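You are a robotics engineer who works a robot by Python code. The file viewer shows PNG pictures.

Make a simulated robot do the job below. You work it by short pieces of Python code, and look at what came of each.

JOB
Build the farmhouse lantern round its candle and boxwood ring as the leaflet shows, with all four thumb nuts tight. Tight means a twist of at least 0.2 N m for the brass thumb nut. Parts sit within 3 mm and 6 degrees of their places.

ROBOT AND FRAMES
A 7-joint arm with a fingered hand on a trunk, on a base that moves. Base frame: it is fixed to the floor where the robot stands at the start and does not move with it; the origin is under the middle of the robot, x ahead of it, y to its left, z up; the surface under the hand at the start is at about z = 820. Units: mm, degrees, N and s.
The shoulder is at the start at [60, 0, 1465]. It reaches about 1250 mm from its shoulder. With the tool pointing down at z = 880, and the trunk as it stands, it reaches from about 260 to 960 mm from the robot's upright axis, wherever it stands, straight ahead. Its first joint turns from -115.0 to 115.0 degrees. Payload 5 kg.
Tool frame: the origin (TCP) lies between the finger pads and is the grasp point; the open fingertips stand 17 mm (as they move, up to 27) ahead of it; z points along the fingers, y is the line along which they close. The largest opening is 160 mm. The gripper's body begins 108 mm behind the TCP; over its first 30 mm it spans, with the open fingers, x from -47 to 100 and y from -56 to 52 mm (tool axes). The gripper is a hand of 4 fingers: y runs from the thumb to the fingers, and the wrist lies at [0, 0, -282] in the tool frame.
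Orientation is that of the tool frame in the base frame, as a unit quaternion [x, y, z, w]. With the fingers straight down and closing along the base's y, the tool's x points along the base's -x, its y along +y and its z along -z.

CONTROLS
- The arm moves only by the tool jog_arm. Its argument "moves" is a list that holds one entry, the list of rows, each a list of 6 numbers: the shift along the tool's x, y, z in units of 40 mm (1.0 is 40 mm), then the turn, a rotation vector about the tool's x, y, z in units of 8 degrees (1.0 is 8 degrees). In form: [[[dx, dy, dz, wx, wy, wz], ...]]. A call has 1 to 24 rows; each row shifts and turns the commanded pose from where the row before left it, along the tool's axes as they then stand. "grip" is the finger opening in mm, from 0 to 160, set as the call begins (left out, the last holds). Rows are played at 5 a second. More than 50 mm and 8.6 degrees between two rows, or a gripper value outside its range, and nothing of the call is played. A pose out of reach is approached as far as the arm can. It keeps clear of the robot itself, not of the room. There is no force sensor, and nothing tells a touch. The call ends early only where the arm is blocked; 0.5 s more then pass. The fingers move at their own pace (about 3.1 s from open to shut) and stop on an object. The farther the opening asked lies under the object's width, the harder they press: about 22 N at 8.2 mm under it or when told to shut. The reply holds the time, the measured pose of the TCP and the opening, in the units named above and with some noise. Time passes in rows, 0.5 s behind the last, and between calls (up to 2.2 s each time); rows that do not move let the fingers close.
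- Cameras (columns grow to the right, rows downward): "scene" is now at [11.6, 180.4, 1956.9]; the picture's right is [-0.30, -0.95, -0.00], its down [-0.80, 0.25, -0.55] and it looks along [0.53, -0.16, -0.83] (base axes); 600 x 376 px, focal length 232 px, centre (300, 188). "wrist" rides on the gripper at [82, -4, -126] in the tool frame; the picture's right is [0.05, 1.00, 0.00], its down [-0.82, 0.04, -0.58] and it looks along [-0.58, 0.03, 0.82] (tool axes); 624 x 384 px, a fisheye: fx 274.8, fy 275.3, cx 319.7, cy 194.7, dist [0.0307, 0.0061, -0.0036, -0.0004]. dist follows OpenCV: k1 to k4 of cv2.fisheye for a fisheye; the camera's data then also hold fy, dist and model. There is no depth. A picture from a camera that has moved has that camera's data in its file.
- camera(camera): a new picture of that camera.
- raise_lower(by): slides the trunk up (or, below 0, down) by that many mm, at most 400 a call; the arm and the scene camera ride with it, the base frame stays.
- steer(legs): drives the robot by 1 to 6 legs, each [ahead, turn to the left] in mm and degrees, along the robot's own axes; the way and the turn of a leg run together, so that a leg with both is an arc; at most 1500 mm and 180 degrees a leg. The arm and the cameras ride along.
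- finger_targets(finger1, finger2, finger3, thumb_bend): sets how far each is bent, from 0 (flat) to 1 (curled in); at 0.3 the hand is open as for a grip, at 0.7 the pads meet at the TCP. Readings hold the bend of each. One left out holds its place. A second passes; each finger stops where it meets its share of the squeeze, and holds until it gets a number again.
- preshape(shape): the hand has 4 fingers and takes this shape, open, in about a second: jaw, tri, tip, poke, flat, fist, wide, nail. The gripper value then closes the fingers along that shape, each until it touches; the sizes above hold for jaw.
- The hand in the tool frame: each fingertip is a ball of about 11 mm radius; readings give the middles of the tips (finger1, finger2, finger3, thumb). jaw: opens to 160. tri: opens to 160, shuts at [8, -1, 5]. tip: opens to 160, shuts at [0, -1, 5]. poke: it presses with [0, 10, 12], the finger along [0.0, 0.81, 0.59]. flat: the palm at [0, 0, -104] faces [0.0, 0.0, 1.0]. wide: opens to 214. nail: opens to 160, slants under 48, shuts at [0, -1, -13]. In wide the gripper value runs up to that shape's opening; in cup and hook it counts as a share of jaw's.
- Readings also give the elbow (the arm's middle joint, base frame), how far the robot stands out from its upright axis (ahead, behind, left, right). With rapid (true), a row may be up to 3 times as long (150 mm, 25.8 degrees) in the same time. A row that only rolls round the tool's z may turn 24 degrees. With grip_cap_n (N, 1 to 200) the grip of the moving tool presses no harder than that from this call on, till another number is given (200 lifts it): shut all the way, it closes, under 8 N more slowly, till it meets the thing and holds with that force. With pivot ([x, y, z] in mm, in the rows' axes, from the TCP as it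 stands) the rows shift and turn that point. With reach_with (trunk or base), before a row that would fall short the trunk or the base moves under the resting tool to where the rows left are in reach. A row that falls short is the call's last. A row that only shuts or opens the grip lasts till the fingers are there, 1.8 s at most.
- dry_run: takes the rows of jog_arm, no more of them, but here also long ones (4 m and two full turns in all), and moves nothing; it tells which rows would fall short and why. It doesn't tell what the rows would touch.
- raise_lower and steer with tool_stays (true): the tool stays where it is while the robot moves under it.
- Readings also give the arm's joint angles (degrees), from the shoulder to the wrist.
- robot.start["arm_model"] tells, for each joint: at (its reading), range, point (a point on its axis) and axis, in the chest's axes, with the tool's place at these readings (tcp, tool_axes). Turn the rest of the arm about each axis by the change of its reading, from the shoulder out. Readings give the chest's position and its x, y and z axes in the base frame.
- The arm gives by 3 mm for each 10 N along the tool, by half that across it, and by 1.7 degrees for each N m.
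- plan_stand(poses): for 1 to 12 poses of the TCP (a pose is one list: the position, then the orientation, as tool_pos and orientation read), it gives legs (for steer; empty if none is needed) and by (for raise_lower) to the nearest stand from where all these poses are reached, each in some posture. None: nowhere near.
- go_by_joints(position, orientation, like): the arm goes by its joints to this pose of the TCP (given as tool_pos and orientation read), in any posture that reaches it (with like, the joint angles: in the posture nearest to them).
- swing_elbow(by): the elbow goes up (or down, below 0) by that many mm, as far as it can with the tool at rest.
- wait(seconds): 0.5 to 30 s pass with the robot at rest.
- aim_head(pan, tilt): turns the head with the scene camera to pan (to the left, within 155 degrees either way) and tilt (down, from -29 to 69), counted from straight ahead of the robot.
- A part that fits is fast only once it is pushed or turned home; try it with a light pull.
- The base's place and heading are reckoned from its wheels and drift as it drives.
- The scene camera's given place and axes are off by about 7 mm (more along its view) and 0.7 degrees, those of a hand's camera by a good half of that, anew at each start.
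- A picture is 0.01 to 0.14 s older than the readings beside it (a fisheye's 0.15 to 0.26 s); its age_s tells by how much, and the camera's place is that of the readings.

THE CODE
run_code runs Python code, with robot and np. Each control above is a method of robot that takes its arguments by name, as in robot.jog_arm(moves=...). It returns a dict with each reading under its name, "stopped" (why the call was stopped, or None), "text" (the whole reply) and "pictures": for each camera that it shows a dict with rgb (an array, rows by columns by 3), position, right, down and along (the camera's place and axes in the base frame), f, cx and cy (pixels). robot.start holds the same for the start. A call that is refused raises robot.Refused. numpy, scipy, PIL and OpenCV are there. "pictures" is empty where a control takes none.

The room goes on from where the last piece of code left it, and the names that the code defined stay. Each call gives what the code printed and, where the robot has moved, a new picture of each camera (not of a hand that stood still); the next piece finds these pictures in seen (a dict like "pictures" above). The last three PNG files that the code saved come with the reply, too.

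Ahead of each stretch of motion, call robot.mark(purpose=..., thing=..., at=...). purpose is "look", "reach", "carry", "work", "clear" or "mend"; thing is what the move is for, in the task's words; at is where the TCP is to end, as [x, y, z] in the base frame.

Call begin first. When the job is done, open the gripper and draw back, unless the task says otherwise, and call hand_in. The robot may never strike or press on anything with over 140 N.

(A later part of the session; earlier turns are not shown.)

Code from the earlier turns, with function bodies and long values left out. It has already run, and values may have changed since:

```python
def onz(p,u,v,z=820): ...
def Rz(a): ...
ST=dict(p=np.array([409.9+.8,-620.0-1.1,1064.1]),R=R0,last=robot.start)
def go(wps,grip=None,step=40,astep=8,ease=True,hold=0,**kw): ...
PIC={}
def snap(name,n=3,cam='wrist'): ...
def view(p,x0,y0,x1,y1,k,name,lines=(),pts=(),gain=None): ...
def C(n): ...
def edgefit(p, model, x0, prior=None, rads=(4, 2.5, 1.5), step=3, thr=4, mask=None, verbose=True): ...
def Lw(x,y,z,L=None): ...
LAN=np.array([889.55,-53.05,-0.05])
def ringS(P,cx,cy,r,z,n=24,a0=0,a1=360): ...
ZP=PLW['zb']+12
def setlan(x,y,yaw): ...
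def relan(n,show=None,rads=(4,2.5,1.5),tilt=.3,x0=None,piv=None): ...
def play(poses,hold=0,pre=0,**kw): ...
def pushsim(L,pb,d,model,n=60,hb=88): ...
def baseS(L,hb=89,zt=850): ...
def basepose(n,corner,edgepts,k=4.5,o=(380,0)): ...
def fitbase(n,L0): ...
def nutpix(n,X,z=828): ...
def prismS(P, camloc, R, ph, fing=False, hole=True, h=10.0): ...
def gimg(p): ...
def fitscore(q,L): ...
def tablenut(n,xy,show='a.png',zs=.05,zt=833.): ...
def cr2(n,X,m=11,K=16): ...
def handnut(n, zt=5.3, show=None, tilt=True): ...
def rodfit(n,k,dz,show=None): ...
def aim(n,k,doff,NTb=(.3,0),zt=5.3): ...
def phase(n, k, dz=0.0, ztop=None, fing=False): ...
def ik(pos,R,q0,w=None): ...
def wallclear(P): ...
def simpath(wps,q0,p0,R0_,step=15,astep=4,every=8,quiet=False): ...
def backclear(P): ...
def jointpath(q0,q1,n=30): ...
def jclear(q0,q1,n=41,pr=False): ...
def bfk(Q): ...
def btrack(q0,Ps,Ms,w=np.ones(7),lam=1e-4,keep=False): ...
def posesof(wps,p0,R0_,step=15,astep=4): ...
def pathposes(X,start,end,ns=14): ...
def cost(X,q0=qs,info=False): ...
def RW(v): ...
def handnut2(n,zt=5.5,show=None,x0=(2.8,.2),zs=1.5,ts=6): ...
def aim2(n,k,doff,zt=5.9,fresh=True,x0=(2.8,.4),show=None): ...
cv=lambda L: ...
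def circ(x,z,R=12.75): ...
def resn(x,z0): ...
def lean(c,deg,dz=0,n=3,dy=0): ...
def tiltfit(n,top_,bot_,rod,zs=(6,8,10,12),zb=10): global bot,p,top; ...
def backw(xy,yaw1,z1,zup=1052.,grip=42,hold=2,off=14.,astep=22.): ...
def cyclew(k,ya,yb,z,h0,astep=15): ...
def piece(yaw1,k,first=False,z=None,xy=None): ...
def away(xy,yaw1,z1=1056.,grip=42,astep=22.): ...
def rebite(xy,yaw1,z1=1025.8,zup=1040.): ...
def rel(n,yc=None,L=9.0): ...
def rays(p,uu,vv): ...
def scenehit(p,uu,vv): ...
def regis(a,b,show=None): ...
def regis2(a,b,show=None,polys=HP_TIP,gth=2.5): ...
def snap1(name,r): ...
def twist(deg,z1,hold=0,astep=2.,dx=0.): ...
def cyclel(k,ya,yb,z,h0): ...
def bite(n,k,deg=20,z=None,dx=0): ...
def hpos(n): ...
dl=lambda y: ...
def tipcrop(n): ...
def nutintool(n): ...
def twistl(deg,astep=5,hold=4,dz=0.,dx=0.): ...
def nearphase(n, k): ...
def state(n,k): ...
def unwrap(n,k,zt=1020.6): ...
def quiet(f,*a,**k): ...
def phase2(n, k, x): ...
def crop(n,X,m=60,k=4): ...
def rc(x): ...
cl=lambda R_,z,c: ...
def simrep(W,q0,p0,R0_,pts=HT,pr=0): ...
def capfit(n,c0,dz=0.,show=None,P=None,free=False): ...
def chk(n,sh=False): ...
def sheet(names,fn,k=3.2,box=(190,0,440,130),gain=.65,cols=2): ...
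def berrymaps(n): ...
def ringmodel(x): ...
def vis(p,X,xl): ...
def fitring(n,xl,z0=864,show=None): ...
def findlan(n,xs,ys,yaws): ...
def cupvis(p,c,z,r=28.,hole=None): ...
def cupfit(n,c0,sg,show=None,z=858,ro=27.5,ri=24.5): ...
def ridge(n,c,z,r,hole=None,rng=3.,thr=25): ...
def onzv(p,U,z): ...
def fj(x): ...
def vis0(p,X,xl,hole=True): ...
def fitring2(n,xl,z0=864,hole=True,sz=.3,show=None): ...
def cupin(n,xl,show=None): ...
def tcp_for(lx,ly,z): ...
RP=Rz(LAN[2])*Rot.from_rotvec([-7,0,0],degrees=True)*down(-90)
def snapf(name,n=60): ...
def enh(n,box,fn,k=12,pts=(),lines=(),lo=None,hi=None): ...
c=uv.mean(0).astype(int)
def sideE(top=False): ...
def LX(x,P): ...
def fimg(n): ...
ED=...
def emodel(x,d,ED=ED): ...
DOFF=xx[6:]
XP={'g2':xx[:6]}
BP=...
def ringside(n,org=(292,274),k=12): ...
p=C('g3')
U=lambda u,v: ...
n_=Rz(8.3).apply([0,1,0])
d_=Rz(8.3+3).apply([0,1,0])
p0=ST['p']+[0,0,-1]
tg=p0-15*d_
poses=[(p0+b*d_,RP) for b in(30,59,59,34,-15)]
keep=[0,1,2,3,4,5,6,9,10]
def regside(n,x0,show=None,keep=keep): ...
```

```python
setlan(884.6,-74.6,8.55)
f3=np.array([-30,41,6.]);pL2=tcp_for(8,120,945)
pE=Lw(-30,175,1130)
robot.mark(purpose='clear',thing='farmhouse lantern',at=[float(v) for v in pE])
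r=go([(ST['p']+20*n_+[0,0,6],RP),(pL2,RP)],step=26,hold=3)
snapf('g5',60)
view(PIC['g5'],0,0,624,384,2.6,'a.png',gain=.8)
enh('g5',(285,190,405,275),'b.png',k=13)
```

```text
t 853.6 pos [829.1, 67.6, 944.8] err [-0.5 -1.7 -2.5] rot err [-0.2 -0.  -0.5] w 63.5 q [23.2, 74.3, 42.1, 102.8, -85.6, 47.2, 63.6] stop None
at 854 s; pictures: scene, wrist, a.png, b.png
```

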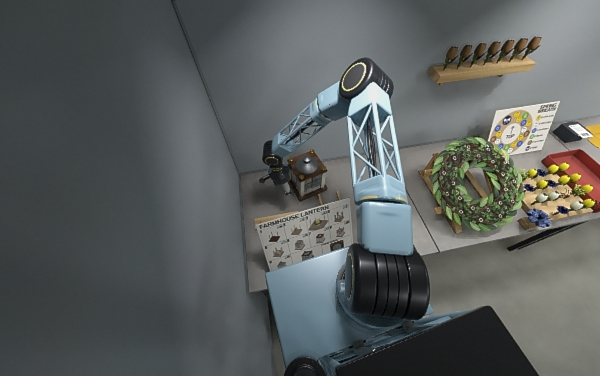

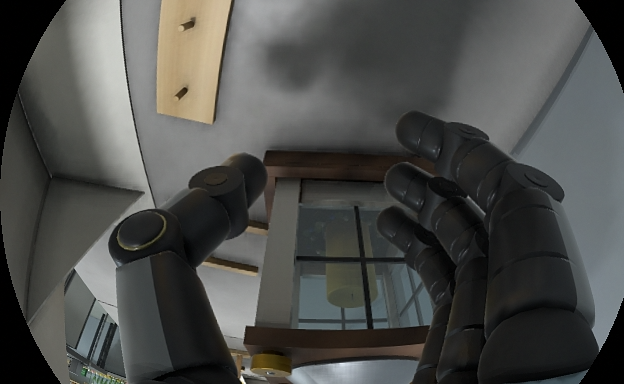

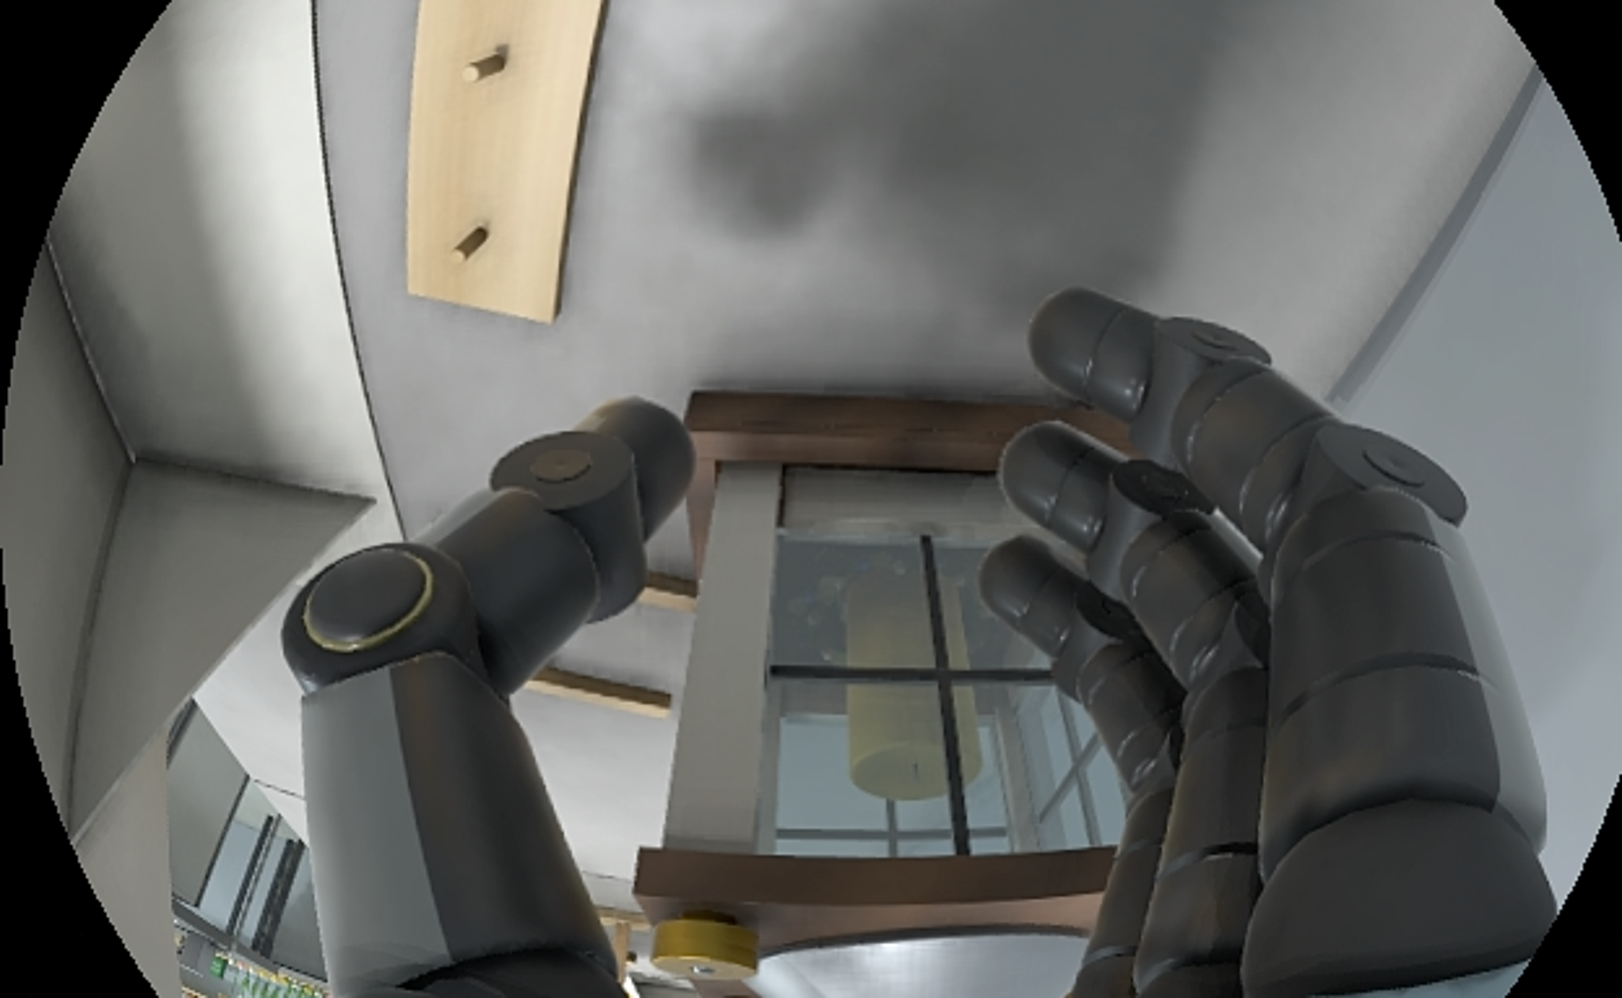

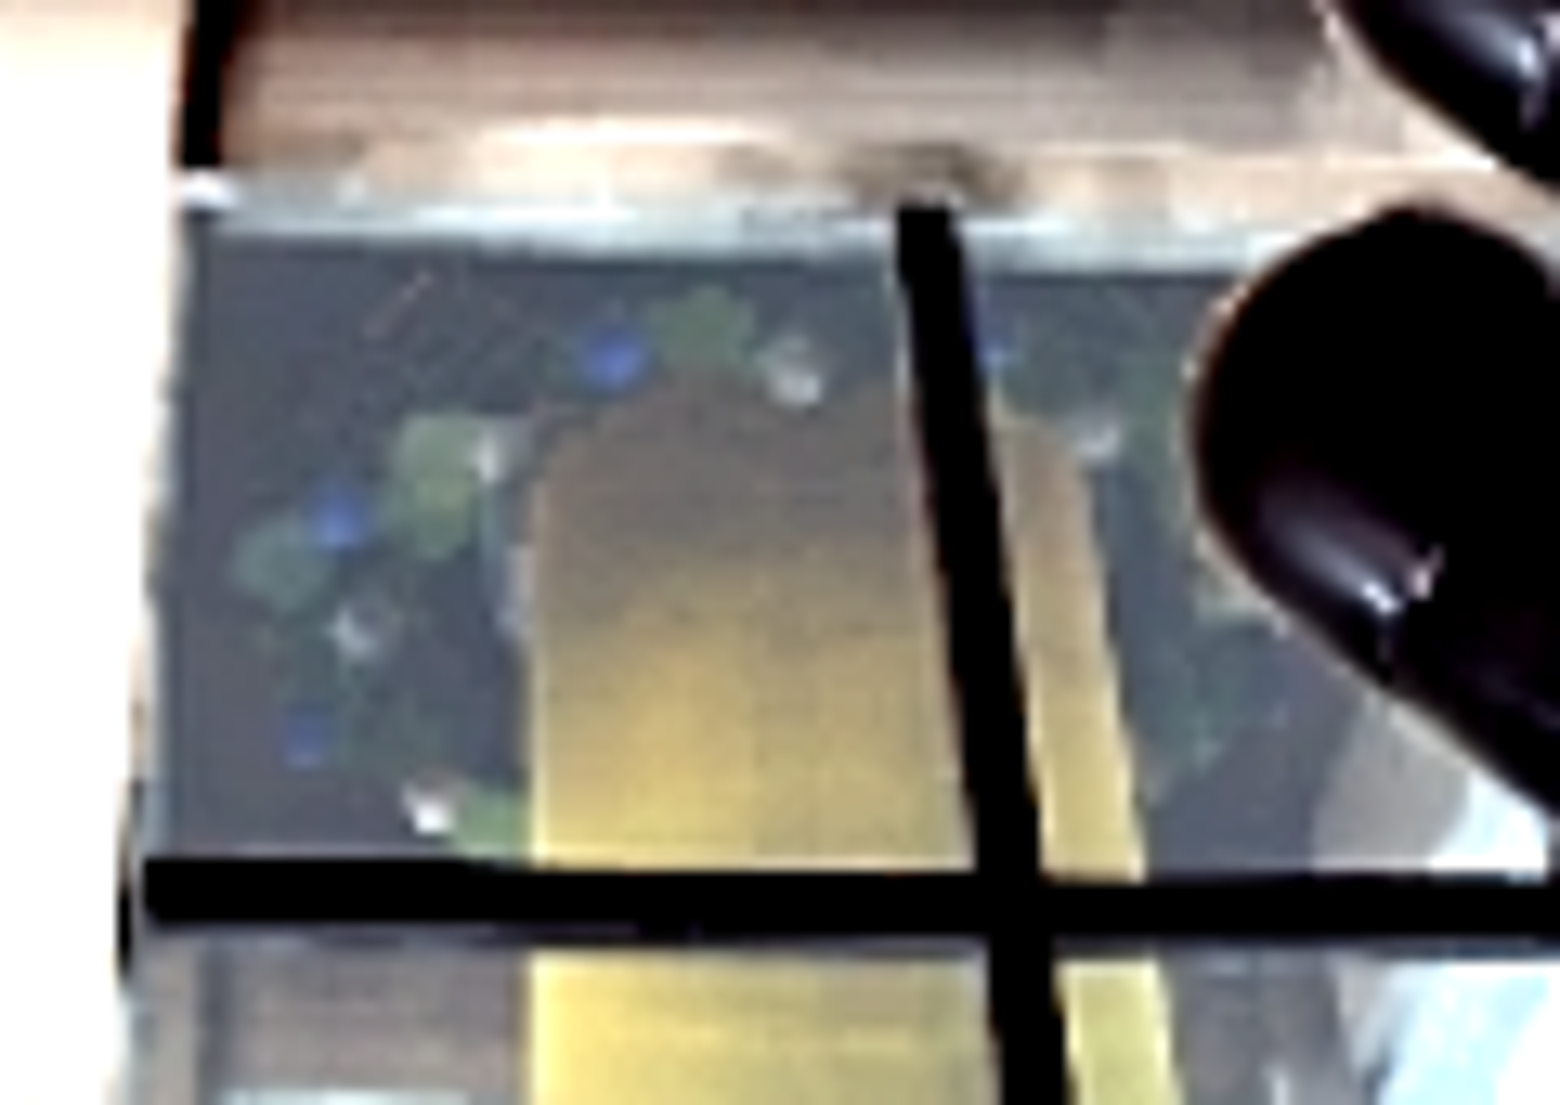

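```python
ED2=[((-85,90,824),(15,90,824),2,0),((-85,90,850),(10,90,850),2,0),((-90,85,850),(-90,0,850),0,0),((-75,75,880),(-75,75,985),0,0),((-53,75,875),(-53,75,985),0,0),
     ((-50,58,871),(10,58,871),2,0),((-72,76,850),(10,76,850),1,0),((-50,-70,871),(-32,-70,871),2,0),((-75,79,995.6),(20,79,995.6),2,0),((-75,79,1007.6),(20,79,1007.6),2,0),((-79,79,996.5),(-79,79,1006.5),0,0)]
x0=np.r_[881.5,-51,8.6,0,0,0,np.zeros(len(ED2))];sg=np.r_[2,2,.5,1,.1,.1,1,.3,.3,.5,.5,.7,.7,2,.5,.5,.7]
xx,L=edgefit(fimg('g1'),lambda x:emodel(x[:6],x[6:],ED2),x0,rads=(2.5,1.5,1.2),step=1.5,thr=2.5,prior=lambda x:(x-x0)/sg)
D2=xx[6:]
for n,x0 in(('g1',xx[:6]),('g5',xx[:6]+[4,-25,0,0,0,0])):
    x0=np.array(x0);sg=np.r_[6,6,2,1.5,.2,.2]
    XP[n],L=edgefit(fimg(n),lambda x:emodel(x,D2,ED2),x0,rads=(3,2,1.2,1.2),step=1.5,thr=2.5,prior=lambda x:(x-x0)/sg)
view(C('g5'),220,130,460,384,5,'a.png',gain=.6,lines=L)
BP['g1']=[(607,383),(787,403),(500,485),(338,548),(365,657),(305,757),(440,822),(1085,462)]
BP['g5']=[(613,355),(792,373),(500,452),(338,515),(362,627),(308,737),(434,798),(1093,432)]
for n in('g1','g5'):ringside(n,(285,190),13)
```

```text
fit [880.97, -52.27, 8.69, 0.53, 0.09, -0.0, -0.46, 0.09, -0.02, -0.04, 0.26, 1.51, 1.37, -4.66, 0.04, -0.02, -0.41] sd [0.25, 0.45, 0.09, 0.52, 0.14, 0.04, 0.38, 0.3, 0.24, 0.24, 0.26, 0.26, 0.25, 0.53, 0.32, 0.34, 0.27] n 598 med 0.13
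fit [880.96, -52.29, 8.69, 0.48, 0.11, -0.0] sd [0.1, 0.1, 0.07, 0.15, 0.06, 0.03] n 597 med 0.13
fit [885.93, -75.91, 8.52, -1.22, 0.26, -0.08] sd [0.11, 0.1, 0.07, 0.16, 0.06, 0.03] n 588 med 0.13
g1 ring in lantern [ -1.2  -1.5 864.   36.2] rms 0.26 free z [ -1.3  -0.5 864.9  36.2]
g5 ring in lantern [ -1.3   0.5 864.   36. ] rms 0.34 free z [ -1.4   1.1 864.6  36. ]
at 854 s; pictures: a.png
```

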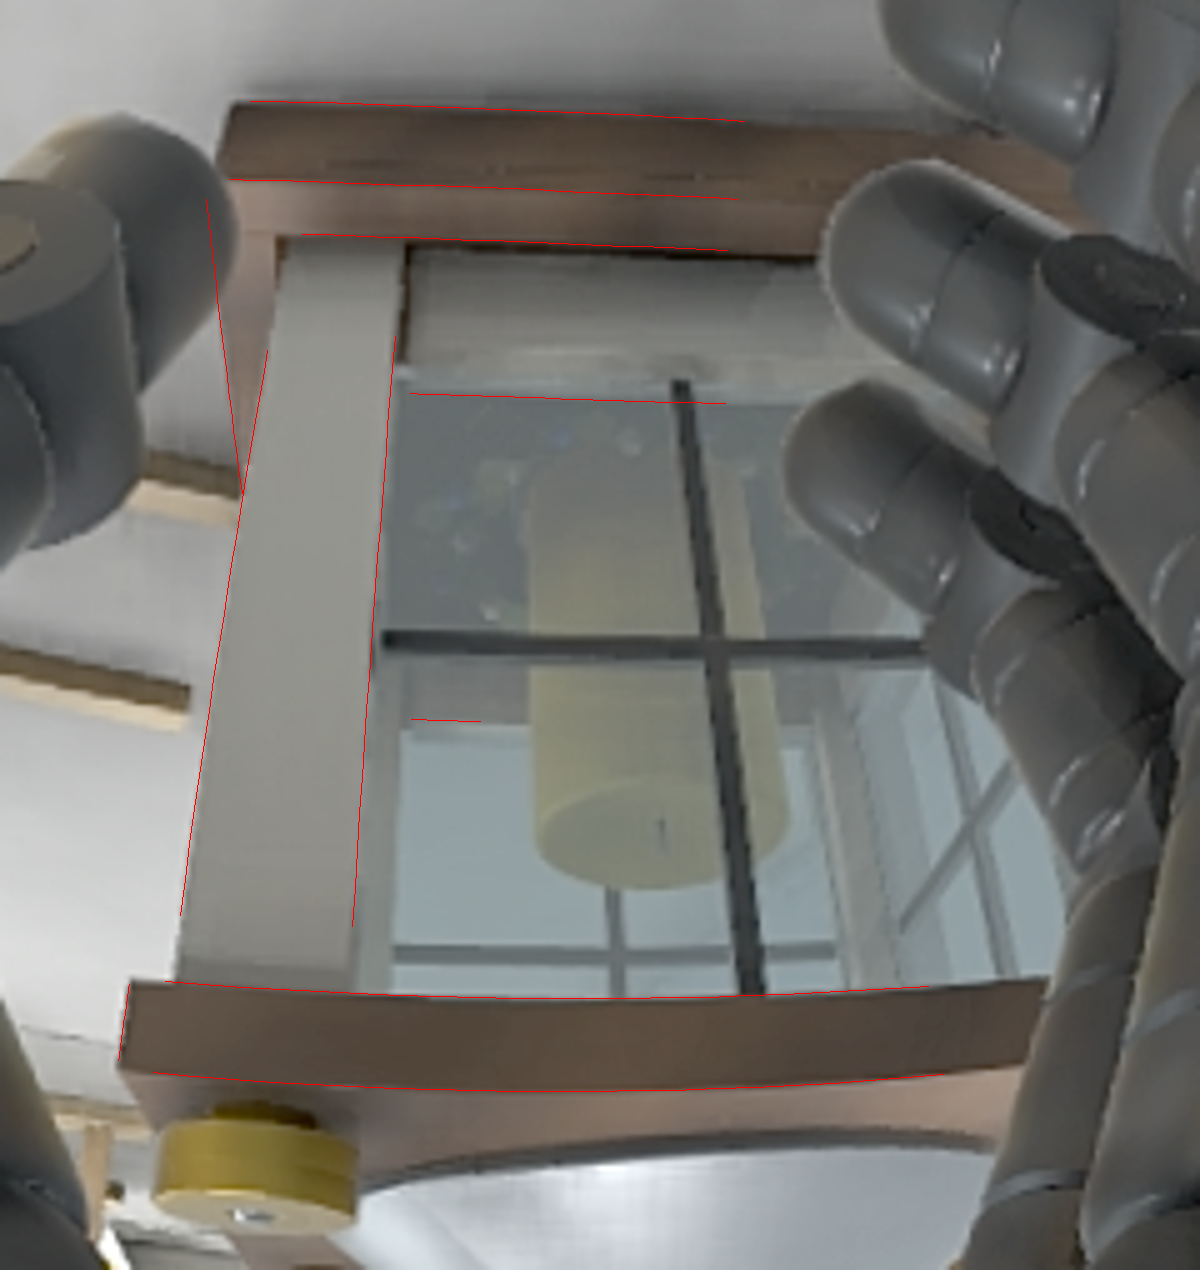

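```python
pE=Lw(-15,150,1150)
robot.mark(purpose='clear',thing='farmhouse lantern',at=[float(v) for v in pE])
r=go([(Lw(-28,158,1040),RP),(pE,RP)],grip=160,step=36,hold=3)
snap('g6',8);view(PIC['g6'],0,0,624,384,2.6,'a.png',gain=.8)
xl=relan('g6',piv=np.array(LAN[:2]));print(xl)
xc=capfit('g6',xl[:2],dz=ZP+xl[3]+2.5-830.5,free=True,show='c.png');print(xc, xc[:2]-xl[:2], xc[2]-ZP-xl[3])
s=snap('g6s',10,cam='scene');view(s,230,110,600,290,4.5,'b.png',gain=.75)
```

```text
t 855.9 pos [845.1, 72.9, 1149.0] err [-2.4  1.4 -1. ] rot err [-0.1 -0.1 -0.5] w 160.1 q [29.8, 59.0, 55.0, 107.1, -69.2, 57.1, 52.9] stop None
fit [884.81, -74.41, 8.44, -0.16, -0.07, 0.1] sd [0.1, 0.19, 0.1, 0.22, 0.1, 0.17] n 153 med 0.13
[884.8 -74.4   8.4  -0.2  -0.1   0.1]
fit [884.55, -77.91, 1006.7, 0.61, 0.26, 58.43, 20.78] sd [0.29, 1.08, 1.11, 0.26, 0.16, 0.34, 0.22] n 104 med 0.13
[ 884.5  -77.9 1006.7    0.6    0.3   58.4   20.8] [-0.3 -3.5] -0.7515887951242989
at 856 s; pictures: scene, wrist, a.png, c.png, b.png
```

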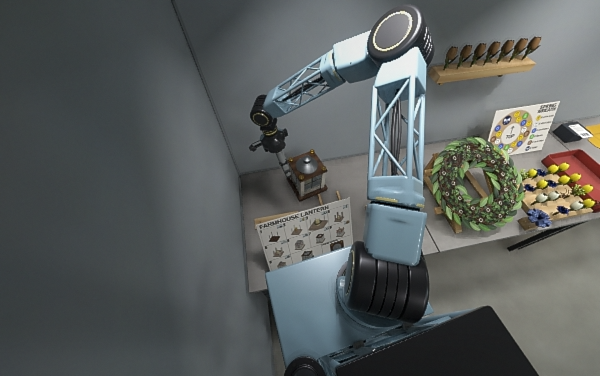

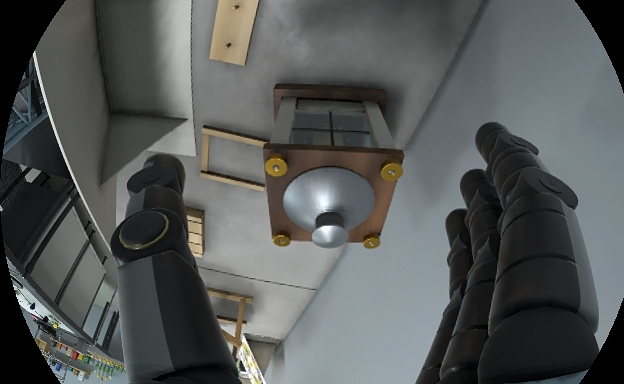

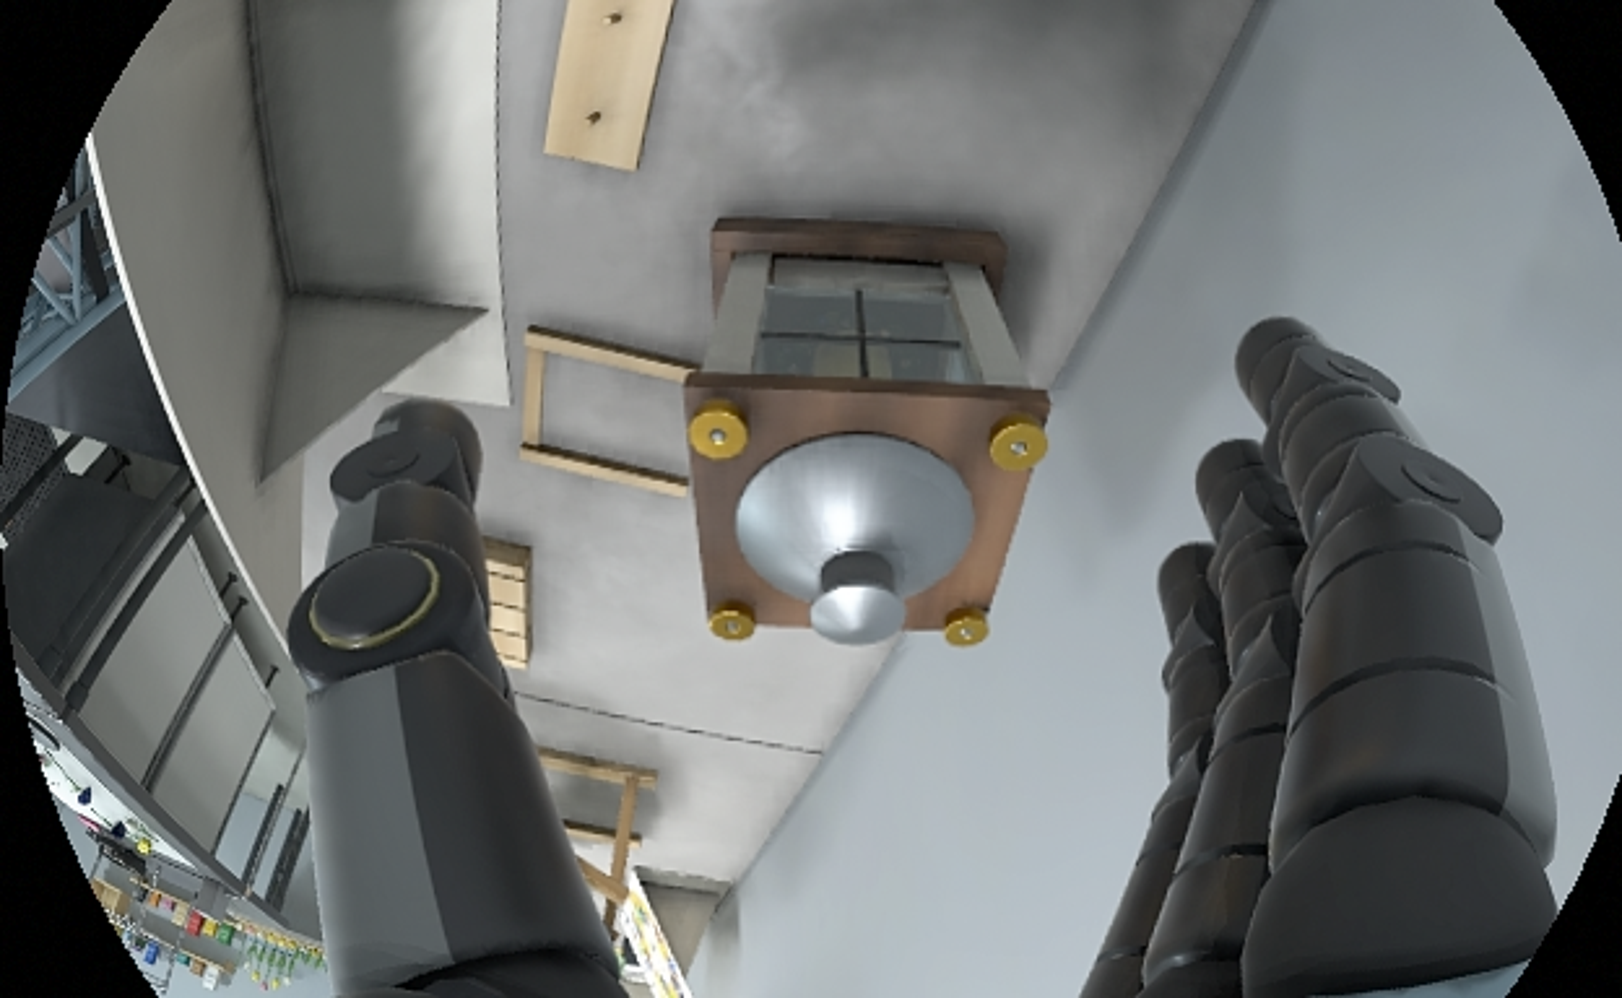

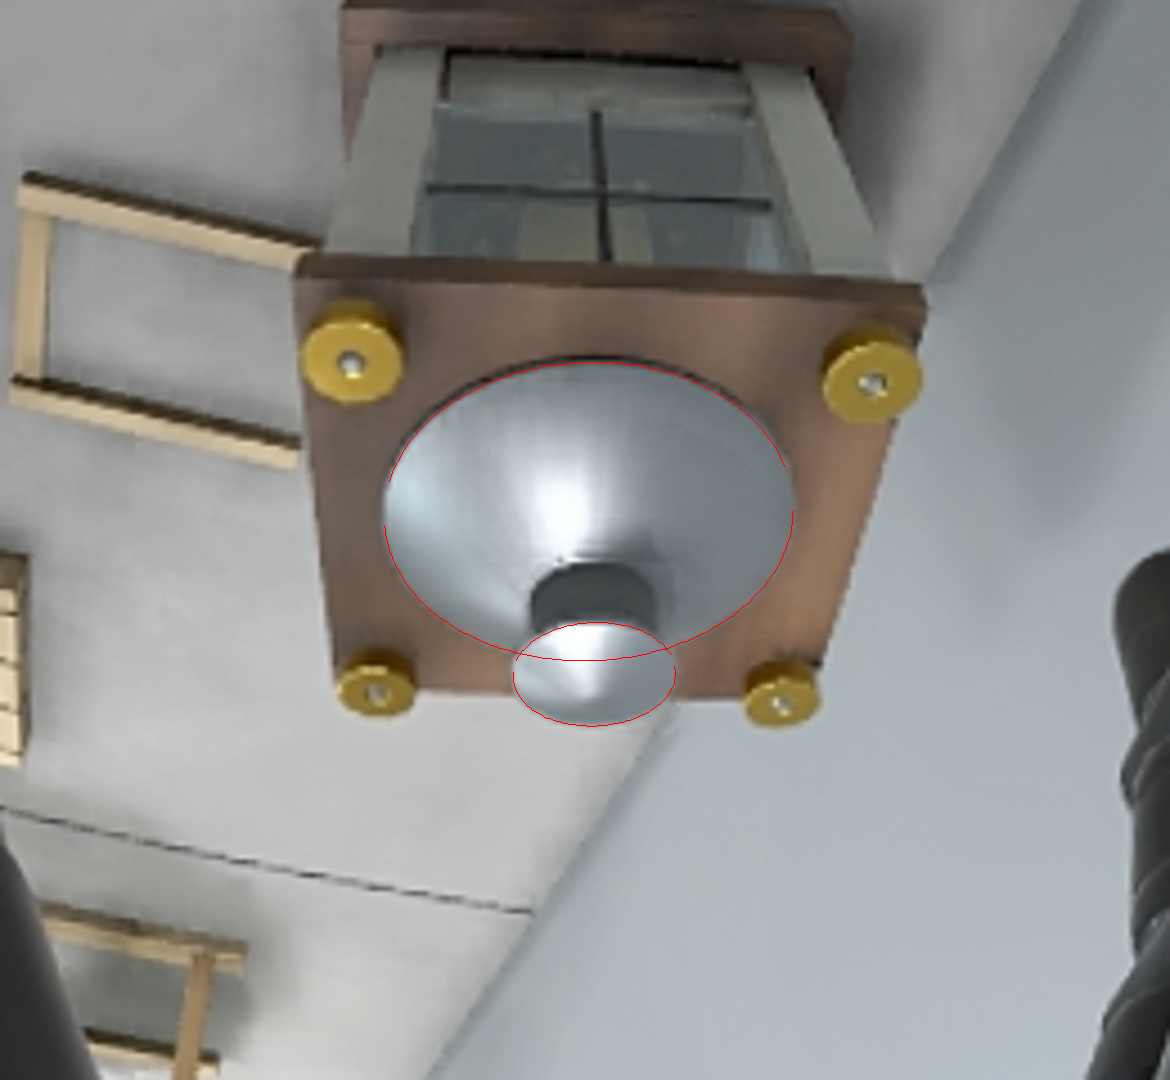

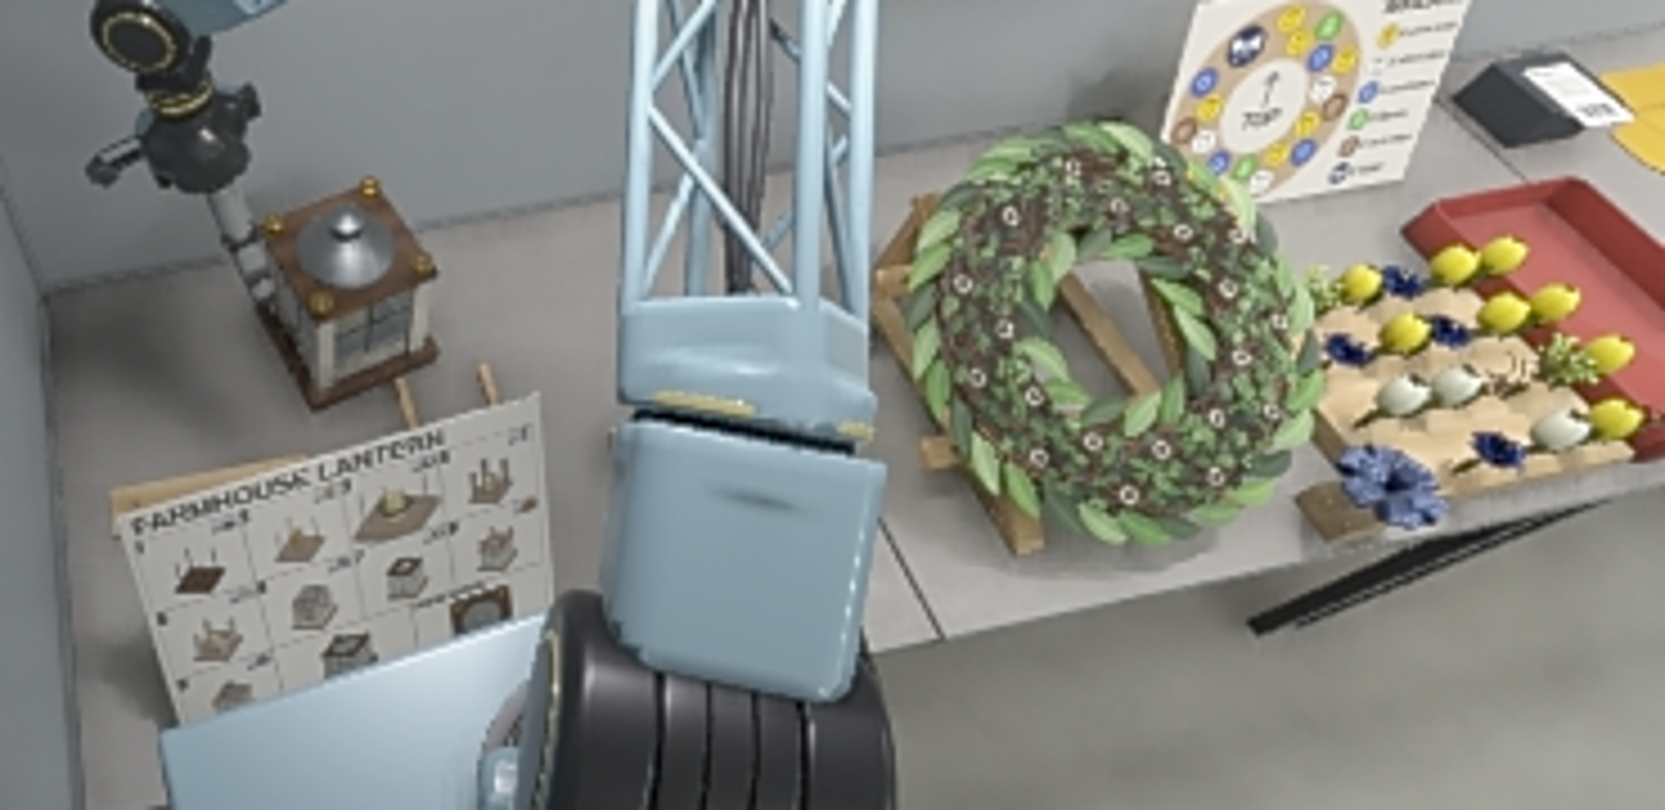

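```python
p=C('g6');zc=ZP+xl[3]+2.5
def md(x):
    Pp=lambda a,b_,h:np.r_[x[:2],zc]+[a,b_,h];a=p['position'][:2]-x[:2];az=np.degrees(np.arctan2(a[1],a[0]))
    return ringS(Pp,0,0,x[2],0,36,az-150,az+150)
x,L=edgefit(p,md,np.r_[xl[:2],57.8],rads=(2,1.2,1),step=1.5,thr=4)
print('cap minus plate centre',x[:2]-xl[:2],'R',x[2])
view(p,255,130,415,260,9,'a.png',lines=L,gain=.8)
print('lantern from its start',np.hypot(*(xl[:2]-[889.5,-52.6])).round(1),xl[2])
```

```text
fit [883.59, -73.74, 57.92] sd [0.08, 0.1, 0.07] n 120 med 0.08
cap minus plate centre [-1.2  0.7] R 57.91701451592948
lantern from its start 22.3 8.443565921422964
at 856 s; pictures: a.png
```

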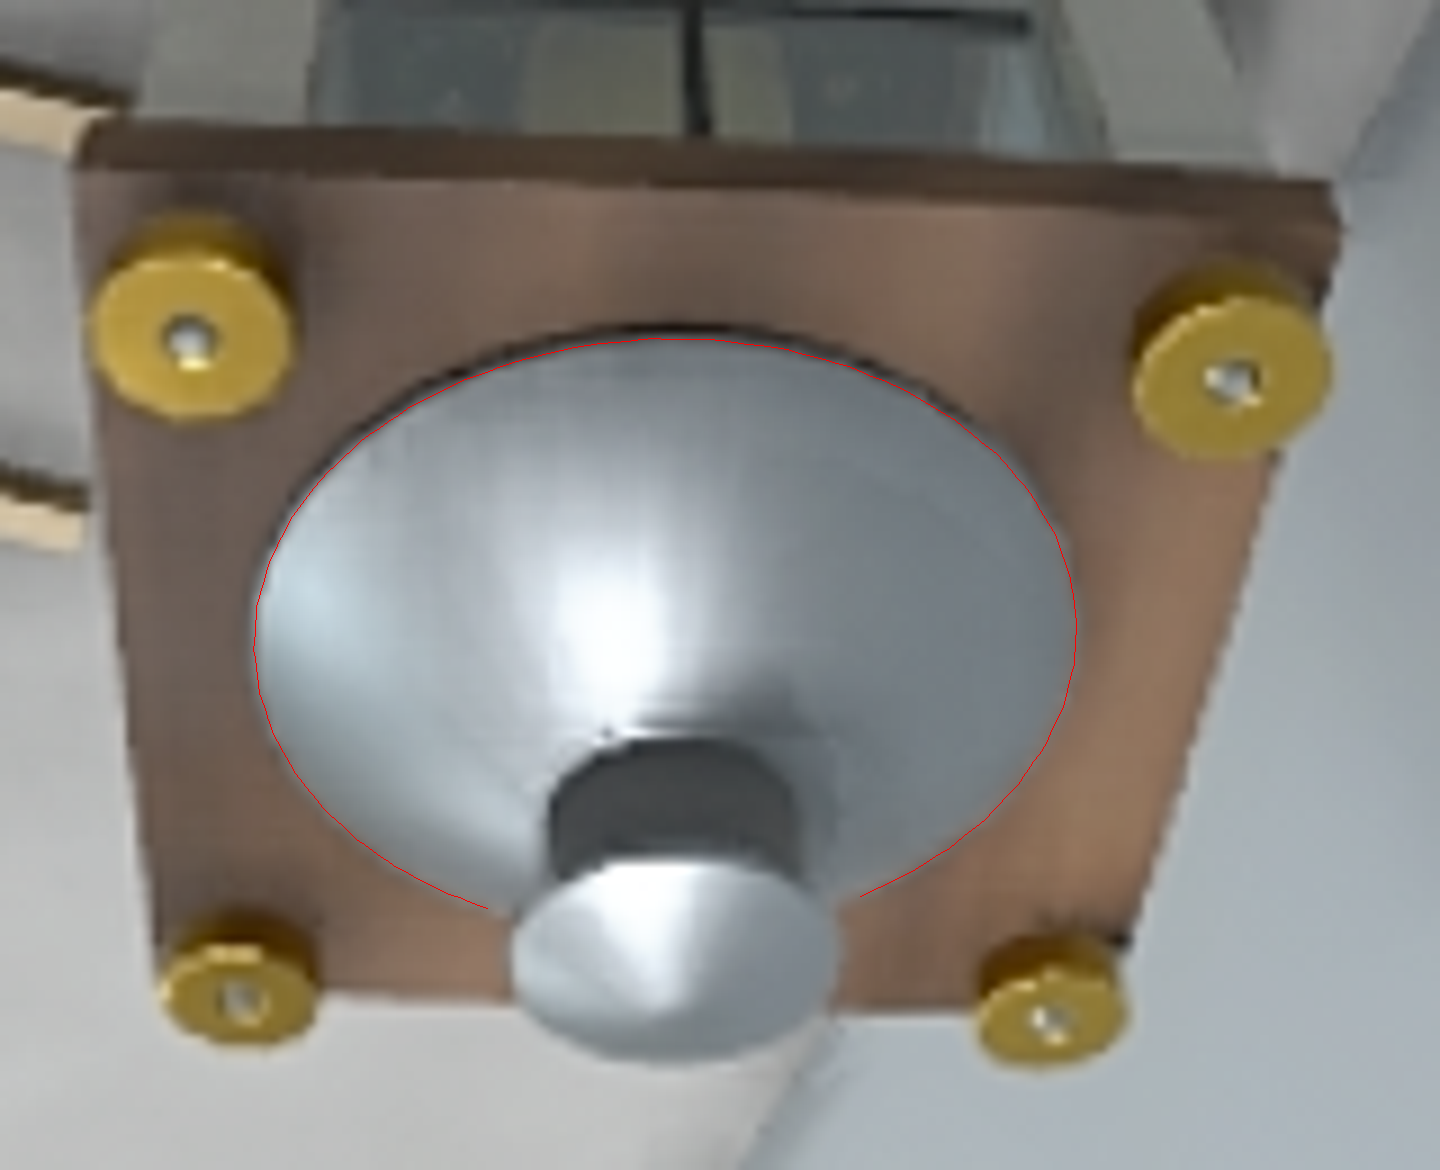

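Request:
hand_in()

```text
Handed in.
```

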